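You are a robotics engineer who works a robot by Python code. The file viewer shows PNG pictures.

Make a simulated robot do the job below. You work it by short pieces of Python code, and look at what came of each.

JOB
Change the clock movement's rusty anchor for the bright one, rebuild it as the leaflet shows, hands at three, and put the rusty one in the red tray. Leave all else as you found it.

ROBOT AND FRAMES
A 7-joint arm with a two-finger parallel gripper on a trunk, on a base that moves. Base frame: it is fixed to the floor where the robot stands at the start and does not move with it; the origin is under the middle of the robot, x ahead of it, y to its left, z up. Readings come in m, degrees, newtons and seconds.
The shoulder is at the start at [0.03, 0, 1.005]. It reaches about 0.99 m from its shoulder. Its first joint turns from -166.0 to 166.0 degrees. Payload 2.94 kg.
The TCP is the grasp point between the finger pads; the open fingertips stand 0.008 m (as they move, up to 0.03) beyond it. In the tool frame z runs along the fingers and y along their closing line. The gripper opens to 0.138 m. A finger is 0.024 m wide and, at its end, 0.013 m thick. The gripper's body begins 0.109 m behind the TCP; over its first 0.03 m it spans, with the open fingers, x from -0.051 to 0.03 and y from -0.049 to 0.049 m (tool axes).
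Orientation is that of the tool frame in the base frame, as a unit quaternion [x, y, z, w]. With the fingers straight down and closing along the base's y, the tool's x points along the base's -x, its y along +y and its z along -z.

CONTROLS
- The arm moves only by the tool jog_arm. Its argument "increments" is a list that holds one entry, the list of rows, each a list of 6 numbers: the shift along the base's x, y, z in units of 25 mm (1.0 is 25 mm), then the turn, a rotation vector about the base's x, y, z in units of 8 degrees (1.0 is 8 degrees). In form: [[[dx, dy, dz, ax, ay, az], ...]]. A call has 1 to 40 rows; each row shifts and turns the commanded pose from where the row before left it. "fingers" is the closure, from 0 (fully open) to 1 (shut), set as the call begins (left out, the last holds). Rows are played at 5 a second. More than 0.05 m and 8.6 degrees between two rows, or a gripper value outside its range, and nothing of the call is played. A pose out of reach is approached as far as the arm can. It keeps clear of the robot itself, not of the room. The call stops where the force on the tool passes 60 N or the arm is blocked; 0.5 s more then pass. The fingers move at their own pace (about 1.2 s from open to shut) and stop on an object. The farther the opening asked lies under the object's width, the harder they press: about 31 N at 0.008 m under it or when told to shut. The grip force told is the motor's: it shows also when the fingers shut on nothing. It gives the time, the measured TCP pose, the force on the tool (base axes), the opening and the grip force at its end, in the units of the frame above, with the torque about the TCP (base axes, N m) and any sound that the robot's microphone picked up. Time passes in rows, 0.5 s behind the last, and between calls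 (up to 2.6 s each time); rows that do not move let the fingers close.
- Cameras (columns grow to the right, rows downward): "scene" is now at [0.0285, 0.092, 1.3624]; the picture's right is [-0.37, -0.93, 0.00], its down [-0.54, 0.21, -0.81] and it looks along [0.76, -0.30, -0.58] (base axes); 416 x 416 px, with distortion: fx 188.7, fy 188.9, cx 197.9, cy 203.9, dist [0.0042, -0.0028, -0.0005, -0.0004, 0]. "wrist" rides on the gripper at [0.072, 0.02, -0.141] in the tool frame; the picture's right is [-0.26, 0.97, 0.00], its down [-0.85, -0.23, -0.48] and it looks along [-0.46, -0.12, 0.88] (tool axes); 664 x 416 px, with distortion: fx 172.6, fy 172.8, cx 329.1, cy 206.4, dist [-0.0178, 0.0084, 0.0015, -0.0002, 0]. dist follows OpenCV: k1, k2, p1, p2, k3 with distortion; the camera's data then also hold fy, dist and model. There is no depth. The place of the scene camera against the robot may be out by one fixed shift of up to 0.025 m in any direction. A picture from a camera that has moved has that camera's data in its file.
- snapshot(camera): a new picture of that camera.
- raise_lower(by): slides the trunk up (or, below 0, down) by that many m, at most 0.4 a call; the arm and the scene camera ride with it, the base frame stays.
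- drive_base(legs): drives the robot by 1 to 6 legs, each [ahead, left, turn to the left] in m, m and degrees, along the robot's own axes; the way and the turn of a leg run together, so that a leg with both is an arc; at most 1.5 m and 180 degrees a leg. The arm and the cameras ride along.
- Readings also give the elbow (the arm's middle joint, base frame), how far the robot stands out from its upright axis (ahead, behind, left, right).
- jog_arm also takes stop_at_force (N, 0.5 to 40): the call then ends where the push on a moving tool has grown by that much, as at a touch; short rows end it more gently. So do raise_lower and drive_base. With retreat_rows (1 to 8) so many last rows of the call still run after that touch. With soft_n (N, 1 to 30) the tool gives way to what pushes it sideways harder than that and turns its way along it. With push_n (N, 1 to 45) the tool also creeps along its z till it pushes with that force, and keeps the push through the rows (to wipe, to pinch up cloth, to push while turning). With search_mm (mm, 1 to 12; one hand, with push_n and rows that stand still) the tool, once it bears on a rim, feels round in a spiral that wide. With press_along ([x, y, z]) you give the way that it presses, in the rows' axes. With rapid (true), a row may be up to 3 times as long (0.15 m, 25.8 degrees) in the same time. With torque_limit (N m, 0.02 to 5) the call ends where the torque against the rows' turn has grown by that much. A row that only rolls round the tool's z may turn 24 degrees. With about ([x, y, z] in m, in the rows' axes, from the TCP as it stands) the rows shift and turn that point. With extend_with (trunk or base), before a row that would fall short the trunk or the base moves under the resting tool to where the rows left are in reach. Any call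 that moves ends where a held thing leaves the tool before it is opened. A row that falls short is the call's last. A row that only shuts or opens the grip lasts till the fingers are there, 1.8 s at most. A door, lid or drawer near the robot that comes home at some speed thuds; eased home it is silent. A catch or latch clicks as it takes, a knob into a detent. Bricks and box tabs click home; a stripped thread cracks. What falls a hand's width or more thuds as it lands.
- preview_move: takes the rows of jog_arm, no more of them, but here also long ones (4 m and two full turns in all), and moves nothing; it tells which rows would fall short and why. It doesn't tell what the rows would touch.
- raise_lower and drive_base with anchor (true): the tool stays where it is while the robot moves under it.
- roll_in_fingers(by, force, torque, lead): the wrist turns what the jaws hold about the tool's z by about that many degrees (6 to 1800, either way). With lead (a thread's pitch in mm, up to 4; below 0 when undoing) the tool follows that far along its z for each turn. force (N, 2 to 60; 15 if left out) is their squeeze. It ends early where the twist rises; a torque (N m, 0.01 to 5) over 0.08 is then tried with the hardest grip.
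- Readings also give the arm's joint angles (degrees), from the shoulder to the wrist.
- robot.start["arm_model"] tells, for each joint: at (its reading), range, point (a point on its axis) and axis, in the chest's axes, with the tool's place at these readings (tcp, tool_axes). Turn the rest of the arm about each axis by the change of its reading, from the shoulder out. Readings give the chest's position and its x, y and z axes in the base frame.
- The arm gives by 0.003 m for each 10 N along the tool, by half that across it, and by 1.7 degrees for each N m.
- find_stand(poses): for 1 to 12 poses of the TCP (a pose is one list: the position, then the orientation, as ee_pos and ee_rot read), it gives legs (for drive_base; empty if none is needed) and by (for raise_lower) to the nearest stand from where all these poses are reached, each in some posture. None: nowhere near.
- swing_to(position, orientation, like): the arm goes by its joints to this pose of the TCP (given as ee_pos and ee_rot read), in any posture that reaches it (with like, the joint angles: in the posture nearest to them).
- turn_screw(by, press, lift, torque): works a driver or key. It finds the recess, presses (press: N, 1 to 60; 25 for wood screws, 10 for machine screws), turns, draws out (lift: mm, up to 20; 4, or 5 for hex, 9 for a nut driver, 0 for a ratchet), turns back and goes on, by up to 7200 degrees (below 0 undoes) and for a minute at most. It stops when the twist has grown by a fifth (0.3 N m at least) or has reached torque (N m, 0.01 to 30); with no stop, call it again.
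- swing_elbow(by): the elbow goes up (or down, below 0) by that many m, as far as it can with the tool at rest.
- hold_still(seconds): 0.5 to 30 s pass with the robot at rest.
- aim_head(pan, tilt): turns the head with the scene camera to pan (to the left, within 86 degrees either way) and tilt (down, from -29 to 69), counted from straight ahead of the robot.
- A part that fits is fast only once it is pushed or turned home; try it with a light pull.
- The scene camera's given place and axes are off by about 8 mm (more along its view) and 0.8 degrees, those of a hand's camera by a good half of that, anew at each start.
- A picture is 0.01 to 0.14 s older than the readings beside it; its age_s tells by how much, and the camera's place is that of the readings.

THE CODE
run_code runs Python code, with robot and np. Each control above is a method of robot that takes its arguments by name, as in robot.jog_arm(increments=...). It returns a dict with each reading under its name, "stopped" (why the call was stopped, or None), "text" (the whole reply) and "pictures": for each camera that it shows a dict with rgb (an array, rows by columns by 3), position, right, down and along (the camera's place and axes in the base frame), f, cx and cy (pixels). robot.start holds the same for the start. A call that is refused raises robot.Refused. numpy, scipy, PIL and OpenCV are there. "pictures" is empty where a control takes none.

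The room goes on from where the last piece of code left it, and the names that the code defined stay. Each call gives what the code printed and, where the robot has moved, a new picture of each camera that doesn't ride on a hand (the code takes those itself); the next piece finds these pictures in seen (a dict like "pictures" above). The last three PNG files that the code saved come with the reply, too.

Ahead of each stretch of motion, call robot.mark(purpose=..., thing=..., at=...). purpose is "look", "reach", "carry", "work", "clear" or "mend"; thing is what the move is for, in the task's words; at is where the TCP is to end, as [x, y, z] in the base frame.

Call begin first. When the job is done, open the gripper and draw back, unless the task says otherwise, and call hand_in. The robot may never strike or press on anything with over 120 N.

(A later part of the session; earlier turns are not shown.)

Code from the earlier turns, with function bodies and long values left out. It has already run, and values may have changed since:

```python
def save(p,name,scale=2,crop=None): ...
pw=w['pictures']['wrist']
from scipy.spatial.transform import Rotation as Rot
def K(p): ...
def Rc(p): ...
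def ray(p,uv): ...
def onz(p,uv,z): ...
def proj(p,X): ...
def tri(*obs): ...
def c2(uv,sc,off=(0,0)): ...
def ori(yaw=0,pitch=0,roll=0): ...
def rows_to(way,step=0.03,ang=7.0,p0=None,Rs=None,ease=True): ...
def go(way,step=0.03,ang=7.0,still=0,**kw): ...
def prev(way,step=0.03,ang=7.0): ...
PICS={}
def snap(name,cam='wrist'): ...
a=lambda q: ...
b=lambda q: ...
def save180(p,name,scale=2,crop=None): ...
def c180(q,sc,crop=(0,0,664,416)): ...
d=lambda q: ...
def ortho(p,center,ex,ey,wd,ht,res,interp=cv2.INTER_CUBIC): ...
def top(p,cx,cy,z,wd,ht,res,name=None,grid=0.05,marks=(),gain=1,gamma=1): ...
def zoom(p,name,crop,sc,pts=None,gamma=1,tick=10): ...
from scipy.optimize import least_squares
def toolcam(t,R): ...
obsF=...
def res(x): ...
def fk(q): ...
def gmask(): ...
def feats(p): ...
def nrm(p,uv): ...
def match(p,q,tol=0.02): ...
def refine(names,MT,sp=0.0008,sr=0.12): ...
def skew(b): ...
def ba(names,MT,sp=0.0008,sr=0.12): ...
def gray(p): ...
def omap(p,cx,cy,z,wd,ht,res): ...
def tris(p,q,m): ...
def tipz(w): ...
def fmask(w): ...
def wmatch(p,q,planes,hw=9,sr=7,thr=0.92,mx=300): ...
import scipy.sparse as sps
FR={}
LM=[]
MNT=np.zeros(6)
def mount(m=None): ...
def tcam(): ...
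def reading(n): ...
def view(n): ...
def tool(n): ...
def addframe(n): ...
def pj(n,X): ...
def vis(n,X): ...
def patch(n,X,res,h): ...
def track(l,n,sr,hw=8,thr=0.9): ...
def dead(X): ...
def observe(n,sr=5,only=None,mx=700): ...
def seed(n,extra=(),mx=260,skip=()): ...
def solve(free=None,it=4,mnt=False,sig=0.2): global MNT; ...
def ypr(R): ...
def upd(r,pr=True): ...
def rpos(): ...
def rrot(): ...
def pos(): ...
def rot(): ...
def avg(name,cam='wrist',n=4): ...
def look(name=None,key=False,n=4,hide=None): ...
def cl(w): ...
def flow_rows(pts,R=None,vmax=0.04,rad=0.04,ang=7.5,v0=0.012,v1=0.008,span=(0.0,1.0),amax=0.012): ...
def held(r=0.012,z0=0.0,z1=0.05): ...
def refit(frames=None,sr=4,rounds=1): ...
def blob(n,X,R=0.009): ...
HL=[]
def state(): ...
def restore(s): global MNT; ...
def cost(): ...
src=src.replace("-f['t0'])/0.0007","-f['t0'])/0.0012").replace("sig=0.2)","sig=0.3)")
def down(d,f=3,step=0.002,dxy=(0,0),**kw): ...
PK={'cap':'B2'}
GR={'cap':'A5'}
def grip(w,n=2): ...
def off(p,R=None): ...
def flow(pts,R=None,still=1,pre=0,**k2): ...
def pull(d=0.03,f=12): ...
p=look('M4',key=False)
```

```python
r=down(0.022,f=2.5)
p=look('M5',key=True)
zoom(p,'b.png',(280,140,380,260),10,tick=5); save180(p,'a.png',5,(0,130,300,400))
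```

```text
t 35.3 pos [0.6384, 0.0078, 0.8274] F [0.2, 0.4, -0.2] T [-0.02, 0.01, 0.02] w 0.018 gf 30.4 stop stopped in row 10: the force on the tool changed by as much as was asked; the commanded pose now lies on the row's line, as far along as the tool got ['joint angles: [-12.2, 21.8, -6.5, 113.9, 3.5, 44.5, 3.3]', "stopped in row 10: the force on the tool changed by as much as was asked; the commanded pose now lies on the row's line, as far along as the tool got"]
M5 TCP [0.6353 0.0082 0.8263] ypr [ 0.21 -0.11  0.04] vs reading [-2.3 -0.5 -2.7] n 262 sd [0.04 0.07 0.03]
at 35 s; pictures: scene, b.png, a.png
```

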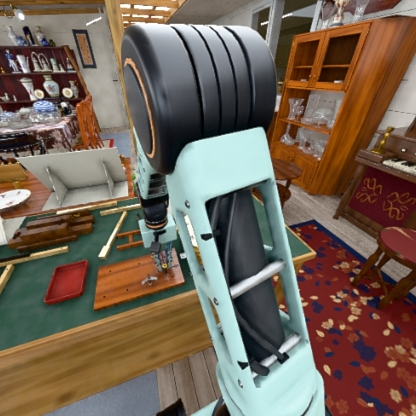

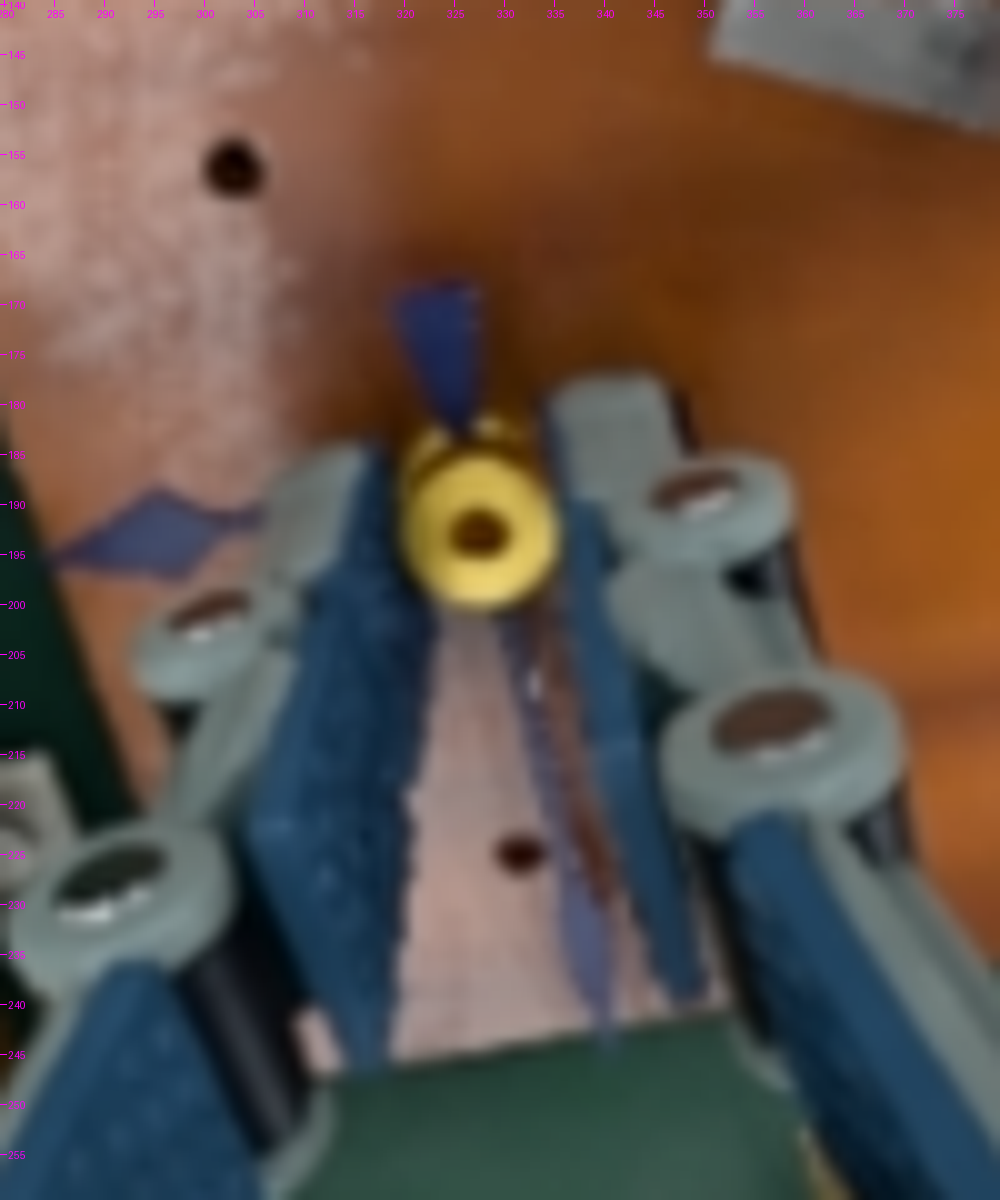

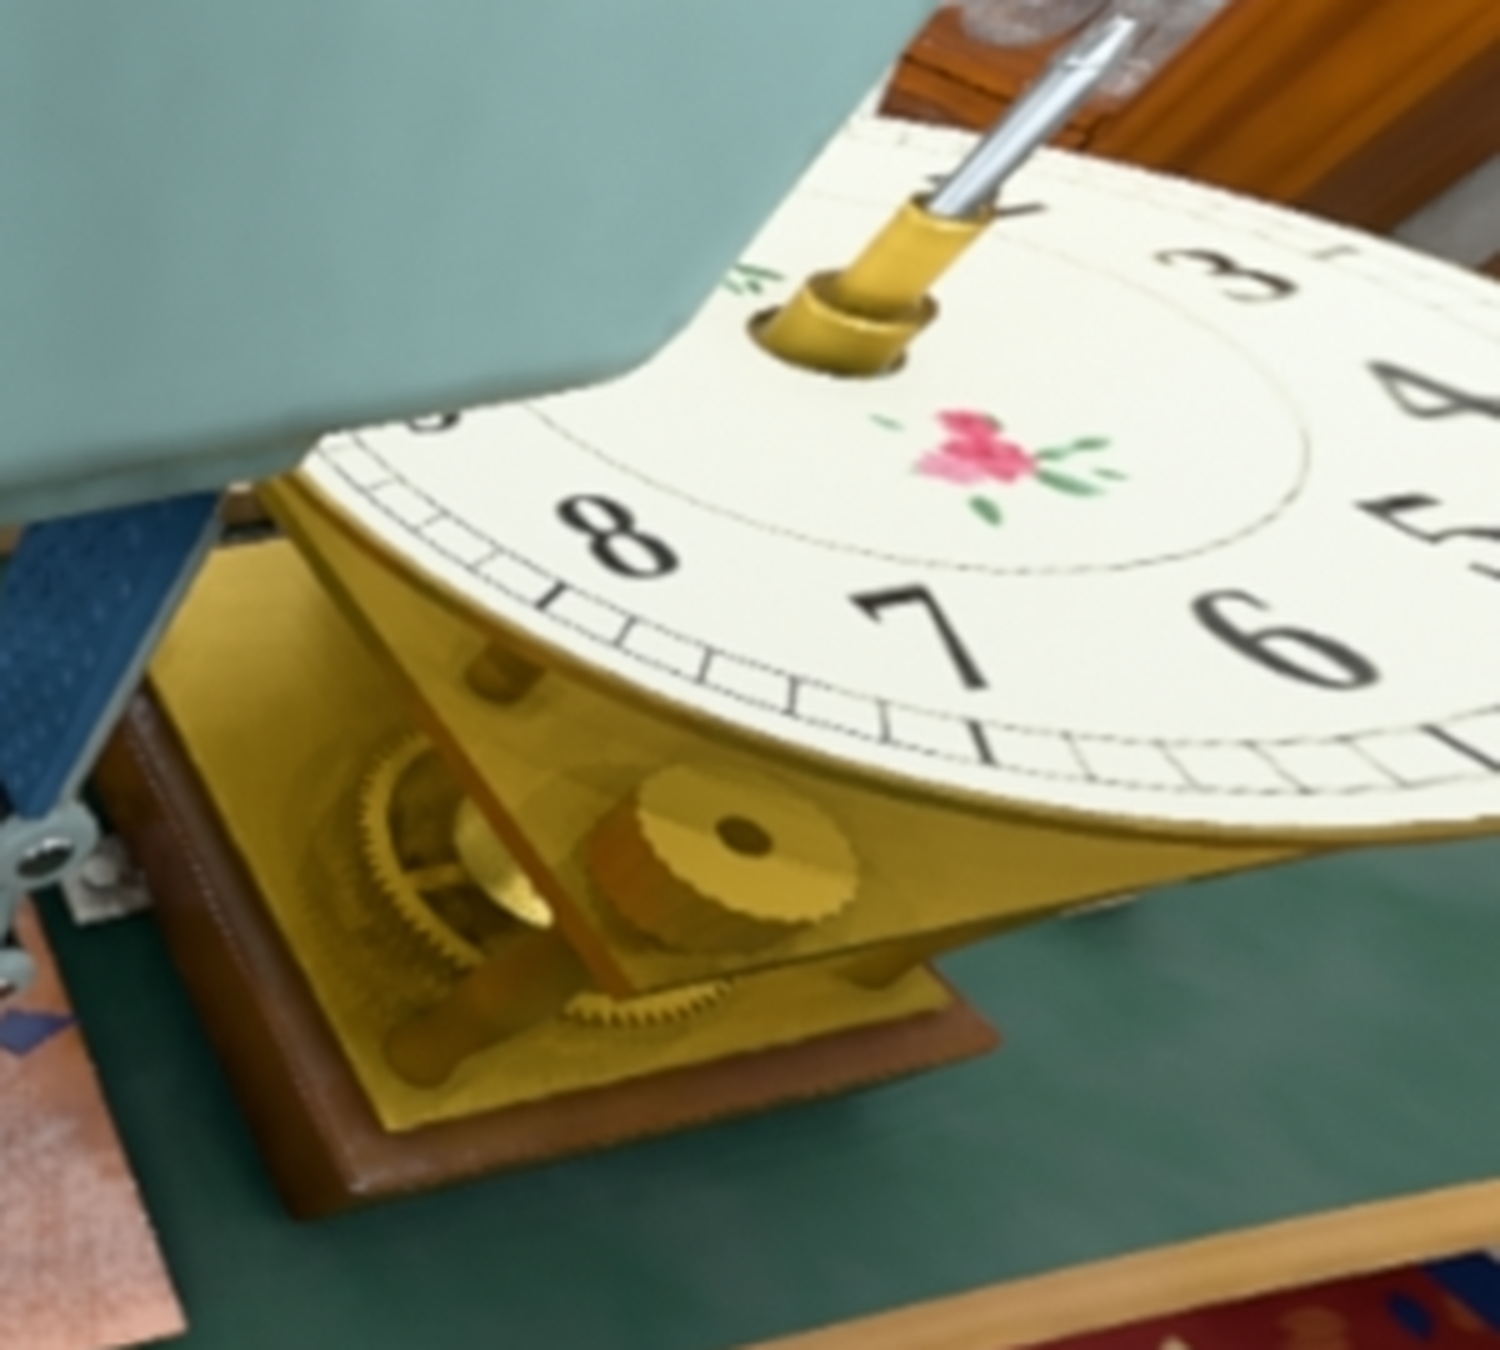

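```python
PK['hands']='M5'
robot.mark(purpose='clear',thing='hour and minute hands',at=[0.635,0.012,0.87])
p0=pos()
r=flow([[p0[0],p0[1]+0.002,0.868]],None,pre=3,still=0,v0=0.006,v1=0.02,fingers=cl(0.030))
p=look('M6',key=True)
top(p,0.65,0.0,0.795,0.16,0.16,0.00016,'b.png',grid=0.01); save180(p,'a.png',5,(0,110,300,380))
```

```text
t 37.1 pos [0.6383, 0.0115, 0.8706] F [-1.1, -0.3, 0.0] T [0.01, -0.01, -0.01] w 0.03 gf 0.2 stop None ['joint angles: [-12.7, 17.8, -6.7, 111.6, 2.7, 50.7, 4.3]']
M6 TCP [0.6371 0.0113 0.8669] ypr [0.2  0.1  0.08] vs reading [-1.1 -0.2 -3.5] n 347 sd [0.04 0.07 0.03]
at 37 s; pictures: scene, b.png, a.png
```

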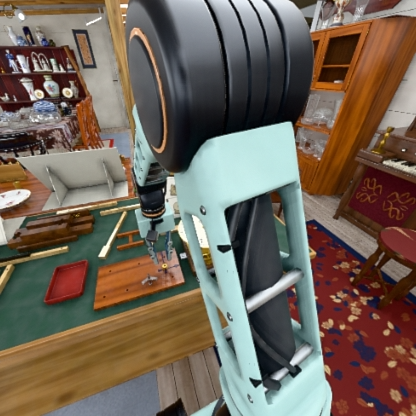

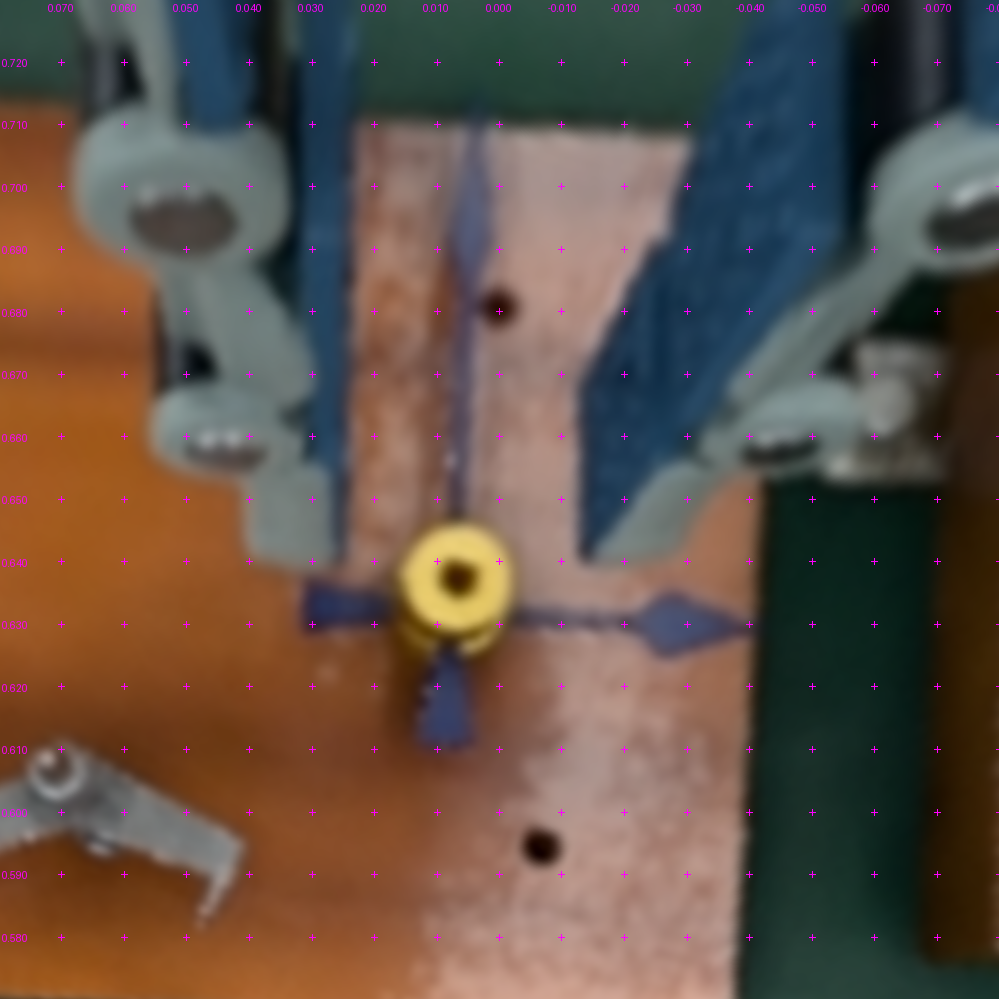

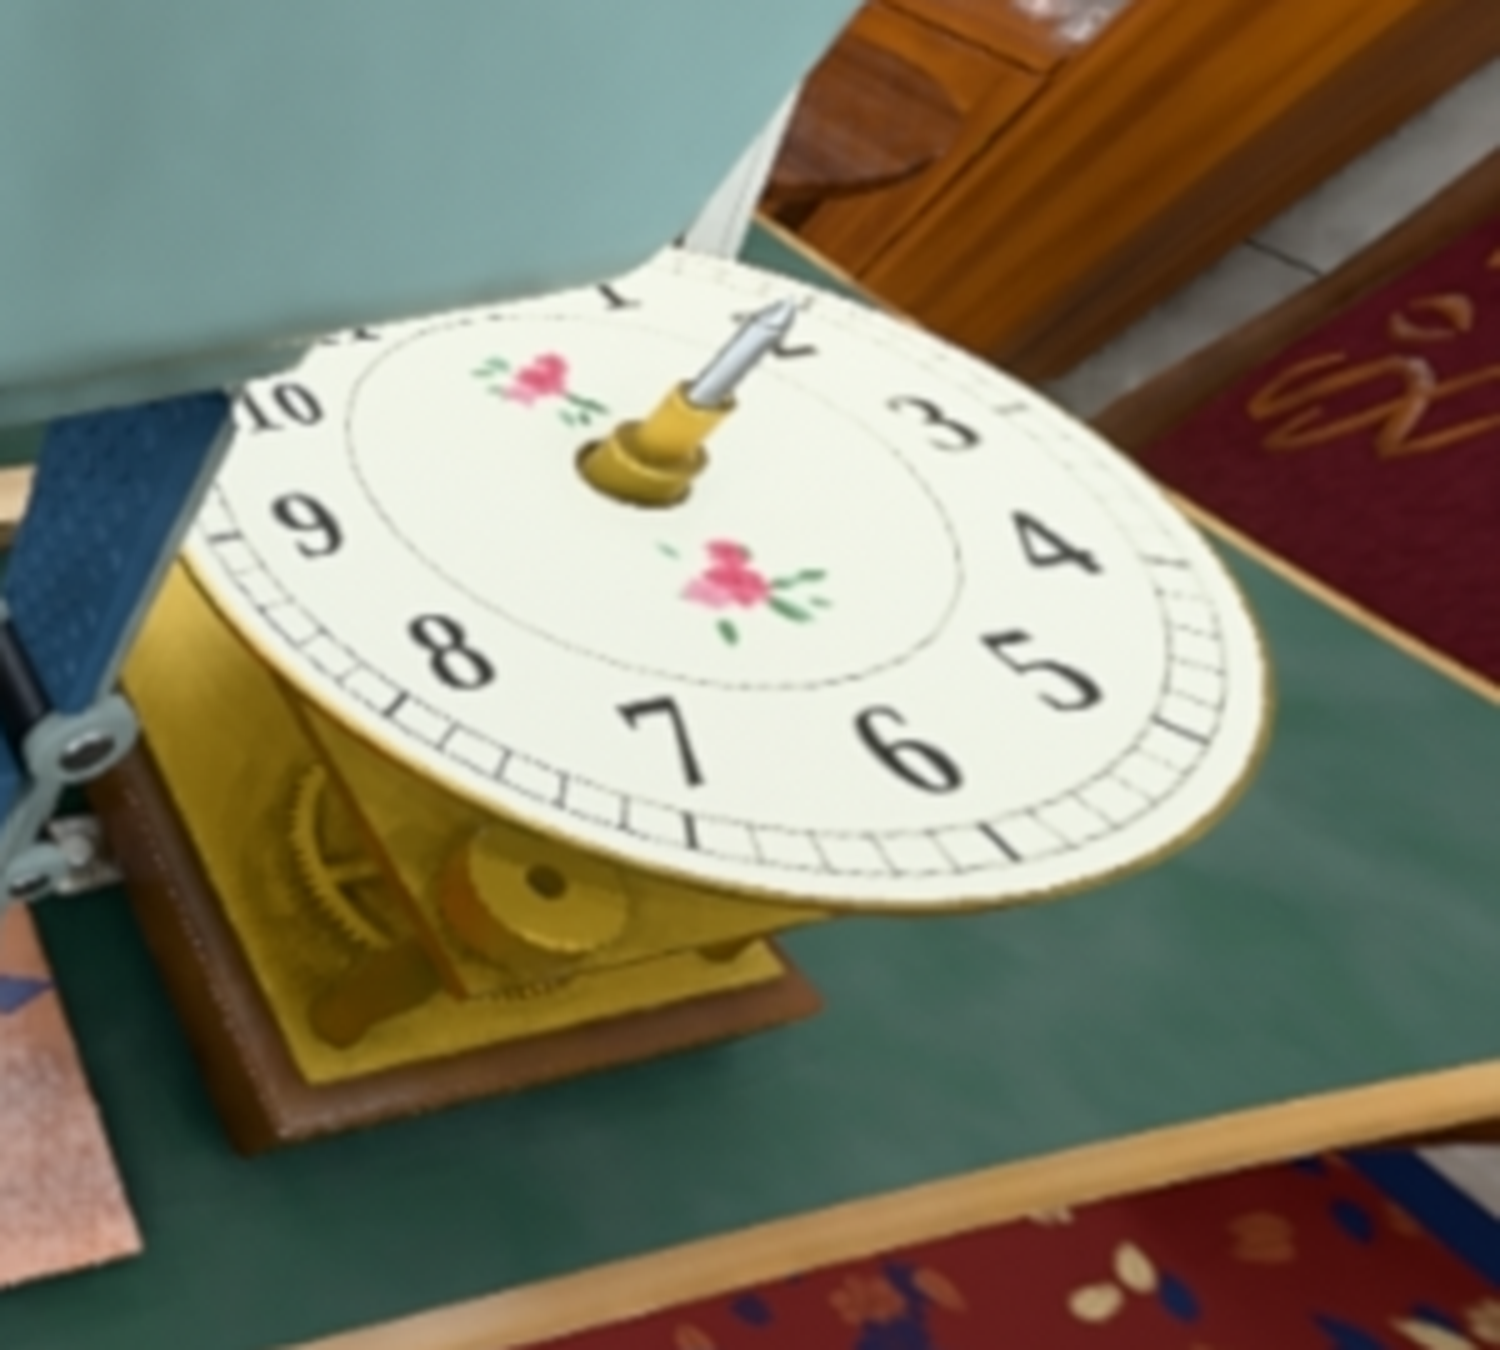

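```python
refit(['M1','M2','M3','M4','M5','M6','B1','B2','B3','A1'])
M4,M5,M6,A2,B1=[view(n) for n in['M4','M5','M6','A2','B1']]
m5=lambda q:(M5,c180(q,5,(0,130,300,400))); m6=lambda q:(M6,c180(q,5,(0,110,300,380)))
print('plate FL top',tri(m5((637,990)),m6((467,993))))
print('nut FL',tri(m5((744,836)),m6((546,880))))
print('arbor tip',tri(m5((1125,22)),m6((790,301))))
print('cannon top',tri(m5((955,208)),m6((708,394))))
print('hour top',tri(m5((872,295)),m6((659,443))))
print('hole',tri(m5((828,343)),m6((634,473))))
print('backplate FL',tri(m5((388,1131)),m6((311,1082))),'FR',tri(m5((953,1004)),m6((785,972))))
print('wood FL top',tri(m5((350,1196)),m6((280,1140))),'bottom',tri(m5((297,1221)),m6((240,1157))))
Xs=np.array([l['X'] for l in LM if len(l['obs'])>3]); d_=Xs[(np.hypot(Xs[:,0]-0.669,Xs[:,1]+0.157)<0.09)&(Xs[:,2]>0.88)]; print('dial',np.percentile(d_[:,2],[10,25,50,75,90]))
print(np.array([l['X'] for l in HL]))
for n in FR: print(n,tool(n)[0],np.round((tool(n)[0]-FR[n]['t0'])*1e3,1),np.round(ypr(tool(n)[1])-ypr(FR[n]['R0']),2))
save180(PICS['B1'],'a.png',6,(0,80,250,360)); save180(PICS['B2'],'b.png',6,(0,130,280,390))
```

```text
refit (0.06611656312356454, 7698) mount [-3.92  2.04 -0.5 ] [0.34 0.77 0.41] sd [0.4  0.35 0.51]
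plate FL top (array([ 0.5883, -0.0851,  0.867 ]), [0.3, 0.3])
nut FL (array([ 0.6009, -0.1003,  0.8788]), [0.1, 0.1])
arbor tip (array([ 0.6708, -0.1567,  0.9277]), [0.0, 0.0])
cannon top (array([ 0.6714, -0.1592,  0.911 ]), [0.1, 0.1])
hour top (array([ 0.6713, -0.1586,  0.9012]), [0.3, 0.3])
hole (array([ 0.6706, -0.1579,  0.8953]), [0.1, 0.1])
backplate FL (array([ 0.5881, -0.0917,  0.7975]), [0.2, 0.2]) FR (array([ 0.58  , -0.2213,  0.8028]), [0.3, 0.3])
wood FL top (array([ 0.5781, -0.0784,  0.7958]), [0.2, 0.2]) bottom (array([ 0.5777, -0.0765,  0.776 ]), [0.1, 0.1])
dial [0.8953 0.8958 0.8964 0.8967 0.897 ]
[[ 0.6988  0.1854  0.7815]
 [ 0.693   0.0894  0.7822]
 [ 0.6876 -0.0015  0.783 ]
 [ 0.6088  0.2039  0.7827]
 [ 0.605   0.1372  0.7834]
 [ 0.5964 -0.0082  0.7844]]
w0 [0.4247 0.0871 1.076 ] [0.5 2.7 3.2] [-0.06  0.02  0.03]
w1 [0.6025 0.0454 1.0739] [1.9 2.5 1.8] [-0.07  0.03  0.03]
A1 [ 0.7593 -0.2165  1.029 ] [ 0.6 -0.4 -1.5] [ 0.19  0.04 -0.04]
A2 [ 0.679  -0.1623  1.006 ] [ 1.5 -0.2  1.5] [ 0.01  0.03 -0.11]
A3 [ 0.6684 -0.1572  0.9737] [ 1.5 -0.8  0.2] [ 0.   -0.   -0.03]
A4 [ 0.6707 -0.1569  0.9554] [ 0.2 -0.8 -0.1] [ 0.03 -0.06 -0.05]
A5 [ 0.6699 -0.1562  0.9567] [ 0.3 -1.1 -0.5] [ 0.04 -0.15  0.03]
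f1 [ 0.6692 -0.1566  0.9802] [ 0.6 -0.6  0.1] [ 0.04 -0.09 -0.09]
B1 [0.7121 0.082  0.8422] [-0.5  0.8 -3.2] [-0.01 -0.03 -0.05]
B2 [0.6999 0.0348 0.8197] [-1.5  0.4 -3.1] [-0.08 -0.02 -0.02]
B3 [0.6998 0.0359 0.874 ] [-1.3  1.3 -2.6] [-0.05 -0.05 -0.01]
M1 [ 0.6711 -0.1561  0.9486] [-0.2 -2.1 -0.4] [-0.07  0.    0.02]
M2 [ 0.6703 -0.1565  0.9448] [ 0.3 -1.8 -0.9] [-0.05  0.01  0.06]
M3 [ 0.6695 -0.1556  0.9726] [0.7 0.2 0.1] [-0.   -0.01  0.07]
M4 [0.6363 0.0093 0.8434] [-2.3 -0.2 -1. ] [ 0.02 -0.    0.07]
M5 [0.6359 0.0085 0.8269] [-1.8 -0.2 -2.1] [0.02 0.04 0.03]
M6 [0.6376 0.0116 0.8674] [-0.6  0.1 -3. ] [0.03 0.17 0.06]
at 37 s; pictures: a.png, b.png
```

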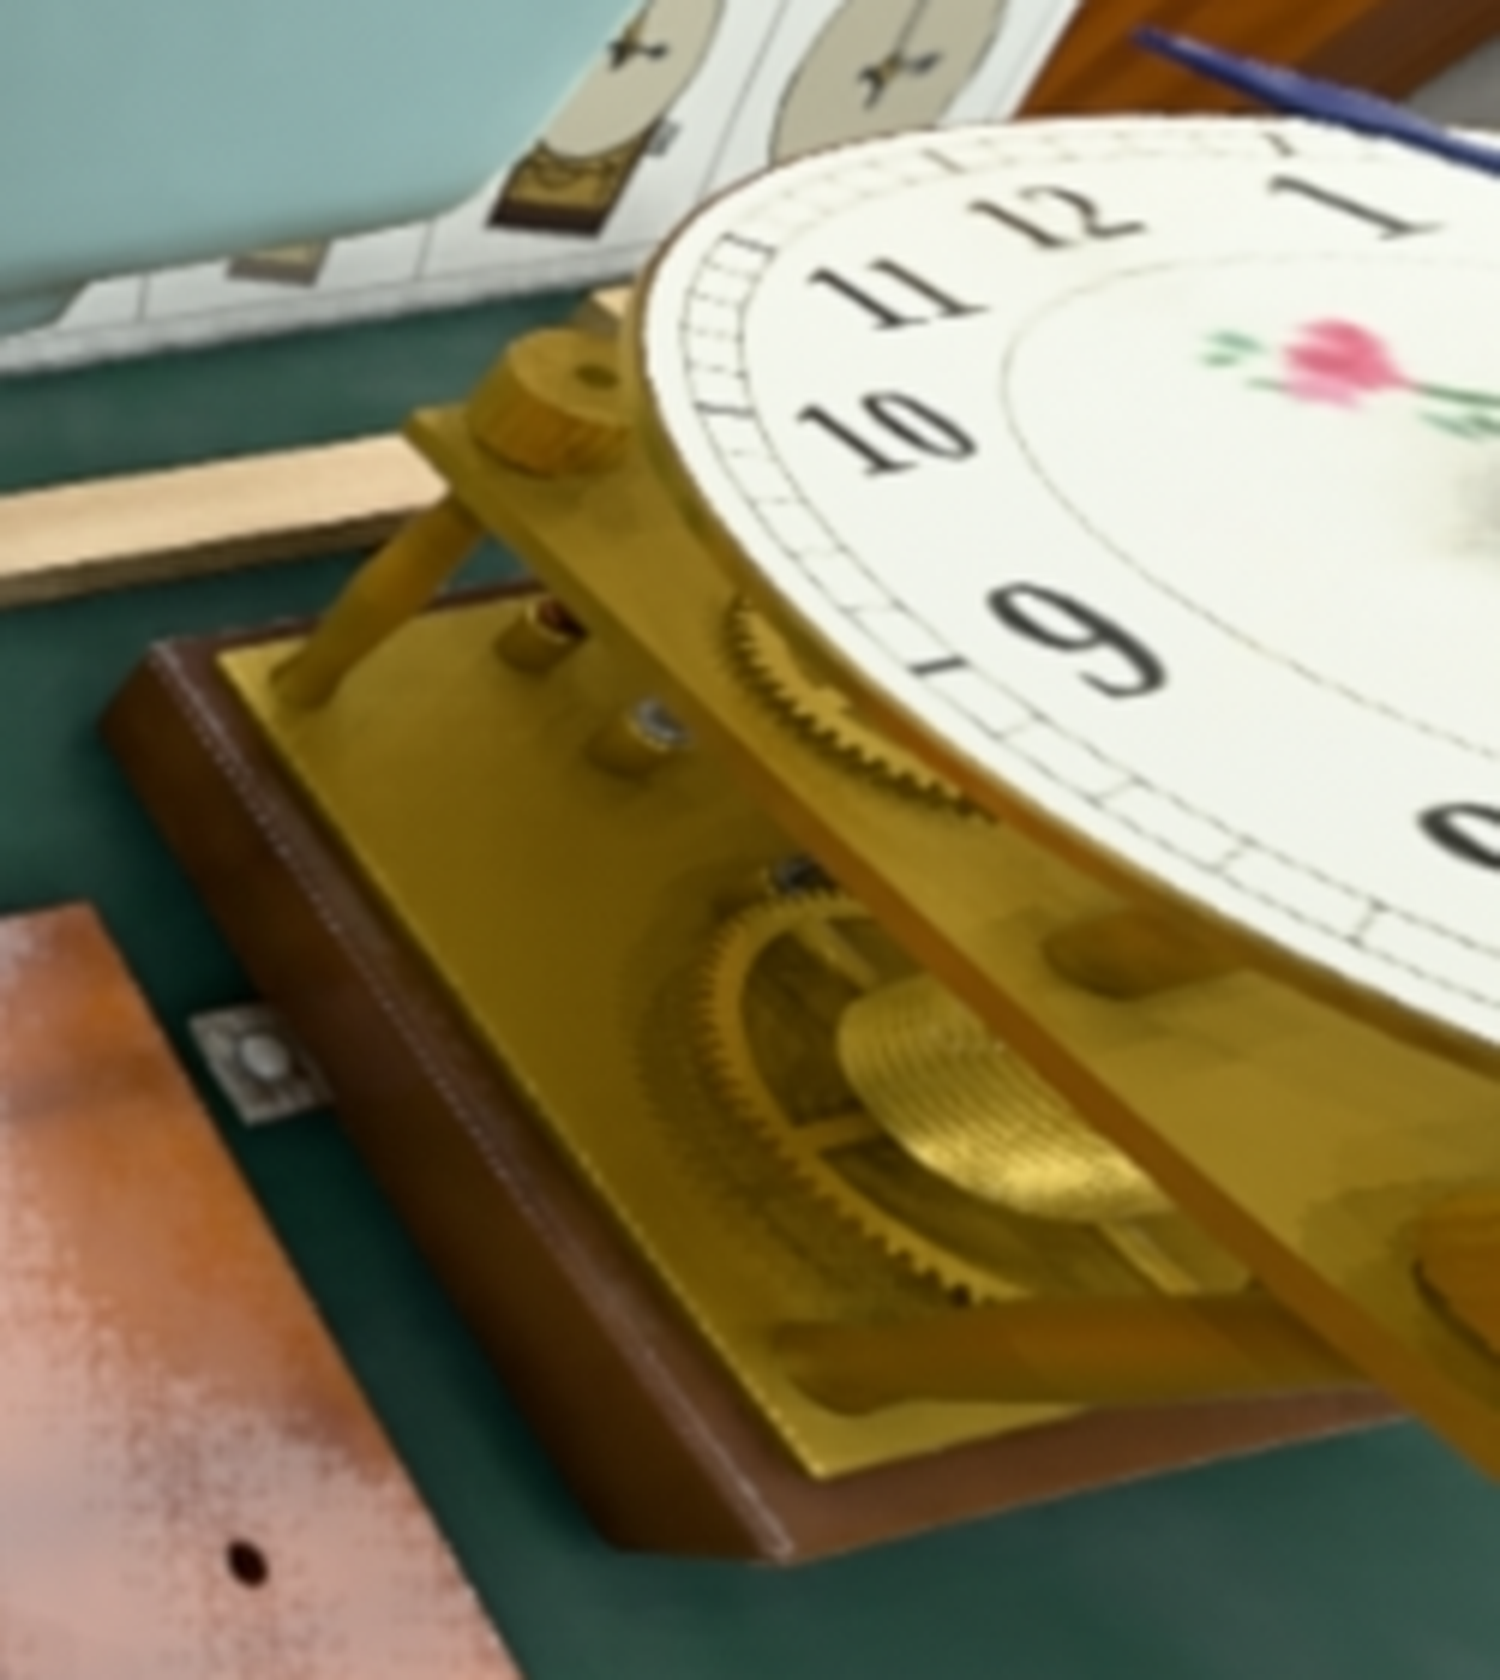

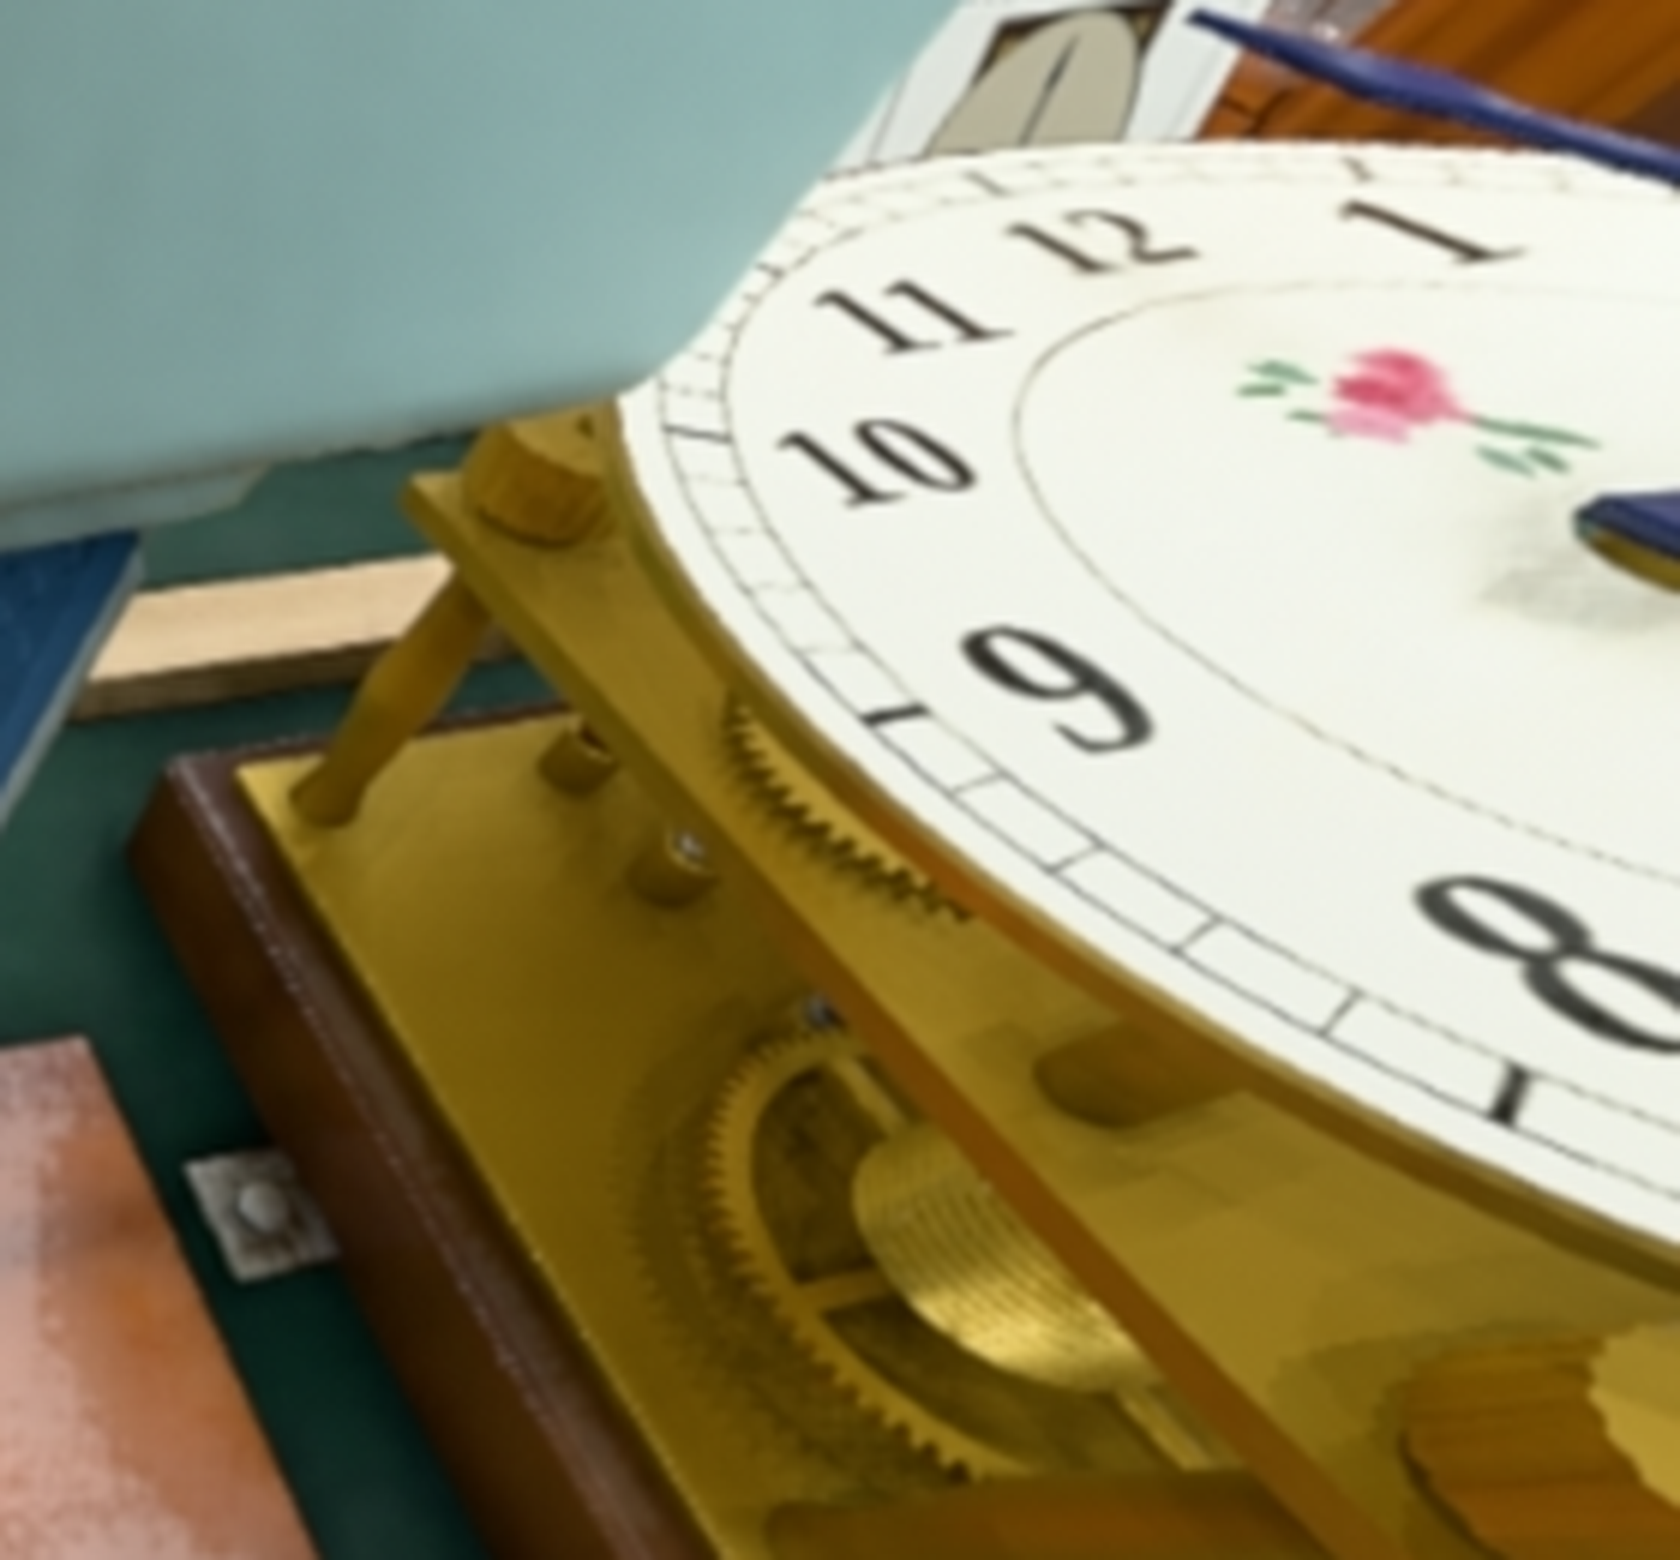

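```python
def basis(n):
    x,y=n[:,0],n[:,1]; r2=x*x+y*y; z=0*x; o=z+1
    return np.stack([np.stack([x,x,x*r2,x*r2*r2,o,z,2*x*y,r2+2*x*x],1),np.stack([y,-y,y*r2,y*r2*r2,z,o,r2+2*y*y,2*x*y],1)],1)
def fullba(it=8,sig=0.3,intr=True,sp=0.001,prior_in=(0.02,0.005,0.01,0.005,0.02,0.02,0.003,0.003),level=True):
    global MNT
    free=list(FR); ix={n:i for i,n in enumerate(free)}; N=6*len(free)+14; A=np.zeros(8)
    L=[l for l in LM if len(l['obs'])>1]
    li=np.array([k for k,l in enumerate(L) for n in l['obs']],int); fi=np.array([ix[n] for l in L for n in l['obs']],int); ob0=np.array([o[:2] for l in L for o in l['obs'].values()])
    X=np.array([l['X'] for l in L]); z0=np.array([l['z0'] for l in L]); sz=np.where(z0<0.1,0.02,0.03); s=172.6/sig; Bs=basis(ob0)
    def prior(n,e,m):
        f=FR[n]; tm,Rm=mount(m); R=Rot.from_rotvec(e[3:]).as_matrix()@f['R']@Rm.T
        return np.r_[(f['t']+e[:3]-R@tm-f['t0'])/sp,Rot.from_matrix(R@f['R0'].T).as_rotvec(degrees=True)/0.11]
    fn=nrm(pw,[f[3] for f in obsF])[:,:2]
    def fing(v):
        m=v[:6]; Xf=np.array([[sx*0.0116,sy*w/2,0.0083 if w>0.1 else 0.029] for w,sy,sx,uv in obsF]); tm,Rm=mount(m); c=(Xf-tm)@Rm
        return np.r_[((c[:,:2]/c[:,2:]-fn-basis(fn)@v[6:])*172.6/0.6).ravel(),m[:3]/0.004,m[3:]/np.radians(0.4),v[6:]/(np.array(prior_in) if intr else 1e-7)]
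    nj=lambda f,x:np.array([(f(x+1e-7*d)-f(x))/1e-7 for d in np.eye(len(x))]).T
    for k in range(it):
        T=np.array([FR[n]['t'] for n in free])[fi]; R=np.array([FR[n]['R'] for n in free])[fi]
        D=X[li]-T; c=np.einsum('nij,ni->nj',R,D); r=(c[:,:2]/c[:,2:]-ob0-Bs@A)*s
        e2=(r*r).sum(1); w=1/np.sqrt(1+e2/0.5)
        Jc=np.zeros((len(r),2,3)); Jc[:,0,0]=Jc[:,1,1]=1/c[:,2]; Jc[:,:,2]=-c[:,:2]/c[:,2:]**2
        JX=np.einsum('nak,nik->nai',Jc,R)*(s*w)[:,None,None]; Jp=np.concatenate([-JX,np.cross(JX,D[:,None,:]),-Bs*(s*w)[:,None,None]],2); r=r*w[:,None]; M=len(r)
        rows=np.arange(2*M).reshape(M,2,1); cp=np.concatenate([6*fi[:,None]+np.arange(6),np.tile(N-8+np.arange(8),(M,1))],1)[:,None,:]
        JP=sps.csr_matrix((Jp.ravel(),((rows+0*cp).ravel(),(cp+0*rows).ravel())),shape=(2*M,N)); cx=(3*li[:,None]+np.arange(3))[:,None,:]
        JXs=sps.csr_matrix((JX.ravel(),((rows+0*cx).ravel(),(cx+0*rows).ravel())),shape=(2*M,3*len(L)))
        V=np.zeros((len(L),3,3)); np.add.at(V,li,np.einsum('nai,naj->nij',JX,JX)); V[:,2,2]+=1/sz**2
        gx=(JXs.T@r.ravel()).reshape(-1,3); gx[:,2]+=(X[:,2]-z0)/sz**2
        VI=sps.bsr_matrix((np.linalg.inv(V+1e-3*np.eye(3)),np.arange(len(L)),np.arange(len(L)+1)),shape=(3*len(L),)*2).tocsr()
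        H=(JP.T@JP).toarray(); g=JP.T@r.ravel(); W=JP.T@JXs; ms=slice(N-14,N-8)
        for n,i in ix.items():
            sl=slice(6*i,6*i+6); r0=prior(n,np.zeros(6),MNT); J=nj(lambda e:prior(n,e,MNT),np.zeros(6)); H[sl,sl]+=J.T@J; g[sl]+=J.T@r0
            Mm=nj(lambda m_:prior(n,np.zeros(6),m_),MNT); H[ms,ms]+=Mm.T@Mm; H[sl,ms]+=J.T@Mm; H[ms,sl]+=Mm.T@J; g[ms]+=Mm.T@r0
        v=np.r_[MNT,A]; Mm=nj(fing,v); H[-14:,-14:]+=Mm.T@Mm; g[-14:]+=Mm.T@fing(v)
        WV=W@VI; Hs=H-(WV@W.T).toarray(); dx=-np.linalg.solve(Hs,g-WV@gx.ravel()); dX=-(VI@(gx.ravel()+W.T@dx)).reshape(-1,3)
        X=X+np.clip(dX,-0.05,0.05); MNT=MNT+dx[ms]; A=A+dx[-8:]
        for n,i in ix.items(): FR[n]['t']=FR[n]['t']+dx[6*i:6*i+3]; FR[n]['R']=Rot.from_rotvec(dx[6*i+3:6*i+6]).as_matrix()@FR[n]['R']
    for l,x in zip(L,X): l['X']=x
    sd=np.sqrt(np.diag(np.linalg.inv(Hs)))
    print('cost',(0.5*np.log1p(e2/0.5)).sum(),'med',np.median(np.sqrt(e2))*sig,'\nA',A,'\nsd',sd[-8:],'\nmount',MNT[:3]*1e3,np.degrees(MNT[3:]))
    return A
def report():
    print('holes',np.round([l['X'][2] for l in HL],4))
    Xs=np.array([l['X'] for l in LM if len(l['obs'])>4]); d_=Xs[(np.hypot(Xs[:,0]-0.67,Xs[:,1]+0.157)<0.09)&(abs(Xs[:,2]-0.896)<0.004)]
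    c_=least_squares(lambda c:c[0]+(d_[:,0]-.67)*c[1]+(d_[:,1]+.157)*c[2]-d_[:,2],[0.896,0,0],loss='cauchy',f_scale=0.0003).x; print('dial',c_[0],np.degrees(c_[1:]))
    print({n:tuple(np.round((tool(n)[0]-FR[n]['t0'])*1e3,1).tolist()) for n in ['w0','w1','A1','A2','A5','B1','B2','M2','M4','M5','M6']})
s0=state()
fullba(intr=False); report(); restore(s0)
A=fullba(intr=True); report(); restore(s0)
```

```text
cost 1232.7778302849579 med 0.05363373833251326 
A [ 0.  0. -0. -0.  0.  0. -0. -0.] 
sd [0. 0. 0. 0. 0. 0. 0. 0.] 
mount [-1.7811  1.5276 -1.0631] [0.1581 0.1647 0.3552]
holes [0.7862 0.7865 0.787  0.7865 0.787  0.7873]
dial 0.8984122869063778 [-0.0258 -0.0957]
{'w0': (0.2, 1.1, 0.7), 'w1': (0.7, 1.2, 1.1), 'A1': (-0.2, 0.4, -0.7), 'A2': (0.8, 0.3, 1.3), 'A5': (0.1, -0.6, -0.3), 'B1': (0.1, 0.2, -1.2), 'B2': (-0.7, 0.2, -1.2), 'M2': (0.2, -1.3, -0.7), 'M4': (-1.2, -0.4, 0.0), 'M5': (-0.5, -0.3, -1.0), 'M6': (0.3, -0.1, -2.2)}
cost 1219.437243777004 med 0.05330487047565594 
A [-0.0011 -0.0003 -0.001   0.0001  0.0012  0.0025 -0.0001 -0.0002] 
sd [0.0017 0.0015 0.0004 0.0001 0.0026 0.0016 0.0003 0.0003] 
mount [-1.4253  1.3939 -1.182 ] [0.116  0.2269 0.3878]
holes [0.786  0.7865 0.7871 0.7862 0.7869 0.7875]
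dial 0.8983571870178847 [-0.1667 -0.157 ]
{'w0': (-0.3, 1.0, 0.8), 'w1': (0.5, 1.0, 1.2), 'A1': (0.0, 0.4, -1.1), 'A2': (0.7, 0.2, 1.3), 'A5': (0.0, -0.5, -0.3), 'B1': (0.4, 0.2, -1.2), 'B2': (-0.4, 0.2, -1.2), 'M2': (0.2, -1.2, -0.6), 'M4': (-1.1, -0.3, 0.0), 'M5': (-0.4, -0.2, -1.0), 'M6': (0.3, -0.1, -2.2)}
at 37 s; pictures: none, as the robot has not moved
```

```python
src=src.replace("e2/(3 if k>1 else 30)","e2/(0.4 if (k>1 or mnt) else 8)").replace("np.where(z0<0.1,0.02,0.015)","np.where(z0<0.1,0.03,0.05 if mnt else 0.02)").replace("e>1.2","e>0.8").replace("/0.0012,","/0.001,")
exec(src[src.index('def solve'):])
fullba(intr=False,it=6); refit(); refit(); report()
M4,M5,M6,A2,B1,B2=[view(n) for n in['M4','M5','M6','A2','B1','B2']]
b1=lambda q:(B1,c180(q,6,(0,80,250,360))); b2=lambda q:(B2,c180(q,6,(0,130,280,390)))
print('plate FL top',tri(m5((637,990)),m6((467,993))),'bottom',tri(m5((618,1000)),m6((457,1001))))
print('plate BL top',tri(b1((418,410)),b2((415,475))))
print('nut FL',tri(m5((744,836)),m6((546,880))),'nut BL',tri(b1((597,376)),b2((590,425))))
print('arbor tip',tri(m5((1125,22)),m6((790,301))))
print('cannon top',tri(m5((955,208)),m6((708,394))))
print('hour top',tri(m5((872,295)),m6((659,443))))
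print('foot',tri(m5((497,672)),b1((1100,958)),b2((1095,1085))))
print('backplate FL',tri(m5((388,1131)),b1((820,1477))),'BL',tri(b1((215,657)),b2((237,768))))
print('wood FL bottom',tri(m5((297,1221)),b1((612,1543))))
for n in ['A5','M2','B2','M5']: print(n,tool(n)[0])
def side(az,tilt=0,cam=1):
    z=np.array([np.cos(np.radians(az))*np.cos(np.radians(tilt)),np.sin(np.radians(az))*np.cos(np.radians(tilt)),-np.sin(np.radians(tilt))])
    x=cam*np.array([-np.sin(np.radians(az)),np.cos(np.radians(az)),0]); return np.array([x,np.cross(z,x),z]).T
```

```text
cost 1232.686249203563 med 0.05382192191563322 
A [ 0.  0. -0. -0.  0.  0. -0. -0.] 
sd [0. 0. 0. 0. 0. 0. 0. 0.] 
mount [-1.7821  1.527  -1.0633] [0.1579 0.165  0.3553]
refit (0.05255239395412277, 7607) mount [-0.98  1.22 -1.89] [0.03 0.01 0.34] sd [0.46 0.36 0.59]
refit (0.0515933660755237, 7488) mount [-0.95  1.23 -1.89] [ 0.04 -0.    0.34] sd [0.46 0.36 0.59]
holes [0.7887 0.7887 0.789  0.7887 0.789  0.7891]
dial 0.8998146660811412 [0.1567 0.0055]
{'w0': (0.3, 0.4, 0.3), 'w1': (0.4, 0.7, 1.1), 'A1': (-0.3, 0.6, -0.5), 'A2': (0.6, 0.3, 1.2), 'A5': (-0.0, -0.4, -0.4), 'B1': (0.2, 0.1, -0.4), 'B2': (-0.5, 0.2, -0.4), 'M2': (0.2, -1.1, -0.7), 'M4': (-0.9, -0.3, 0.4), 'M5': (-0.2, -0.2, -0.6), 'M6': (0.5, -0.2, -1.8)}
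plate FL top (array([ 0.5882, -0.0846,  0.8704]), [0.3, 0.3]) bottom (array([ 0.588 , -0.0843,  0.8675]), [0.1, 0.1])
plate BL top (array([ 0.7578, -0.0961,  0.8696]), [0.0, 0.0])
nut FL (array([ 0.6007, -0.0997,  0.8823]), [0.1, 0.1]) nut BL (array([ 0.7413, -0.1019,  0.8851]), [0.2, 0.2])
arbor tip (array([ 0.6693, -0.1556,  0.9315]), [0.0, 0.0])
cannon top (array([ 0.6701, -0.1581,  0.9149]), [0.1, 0.1])
hour top (array([ 0.6701, -0.1574,  0.9052]), [0.2, 0.2])
foot (array([ 0.6426, -0.1004,  0.8713]), [0.4, 0.2, 0.4])
backplate FL (array([ 0.588 , -0.0858,  0.8089]), [0.2, 0.2]) BL (array([ 0.7579, -0.0963,  0.8078]), [0.4, 0.4])
wood FL bottom (array([ 0.5795, -0.0781,  0.7755]), [0.2, 0.2])
A5 [ 0.6696 -0.1555  0.9567]
M2 [ 0.6702 -0.1557  0.945 ]
B2 [0.701  0.0346 0.8223]
M5 [0.6375 0.0085 0.8285]
at 37 s; pictures: none, as the robot has not moved
```

```python
AX=np.array([0.6698,-0.1557]); YAW=-3.5
def rim(az,r,z): return np.array([AX[0]-r*np.cos(np.radians(az)),AX[1]-r*np.sin(np.radians(az)),z])
for az in (56.5,):
    Rg=side(az)
    way=[([0.62,0.0,0.97],ori(0,0)),([0.55,-0.2,0.97],Rot.from_matrix([ori(0,0),Rg]).mean().as_matrix()),(rim(az,0.15,0.899),Rg),(rim(az,0.10,0.899),Rg),(rim(az,0.10,0.975),Rg)]
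    prev(way,step=0.2,ang=30)
    for a2,c in [(56.5,(0.60,-0.45)),(30,(0.595,-0.45)),(10,(0.60,-0.45)),(0,(0.60,-0.45))]:
        T=np.array([c[0]-0.1*np.cos(np.radians(a2)),c[1]-0.1*np.sin(np.radians(a2)),0.805]); d_=np.array([np.cos(np.radians(a2)),np.sin(np.radians(a2)),0])
        print(a2,T); prev(way+[(T+[0,0,0.15],side(a2)),(T,side(a2)),(T-0.05*d_,side(a2))],step=0.2,ang=30)
top(view('A2'),0.70,-0.38,0.773,0.44,0.44,0.0004,'a.png',grid=0.02)
```

```text
every row is in reach
56.5 [ 0.5448 -0.5334  0.805 ]
would fall short: row 9, 10, 11 (row 9: joint 6 at its end (1 is at the shoulder); short by 0.045 m and 0.0 degrees; no clear posture reaches the last pose from here; it does with the base 0.0 m ahead and -0.2 to the left; with extend_with the robot looks for a place from which the rows are in reach)
30 [ 0.5084 -0.5     0.805 ]
every row is in reach
10 [ 0.5015 -0.4674  0.805 ]
every row is in reach
0 [ 0.5   -0.45   0.805]
every row is in reach
at 37 s; pictures: scene, a.png
```

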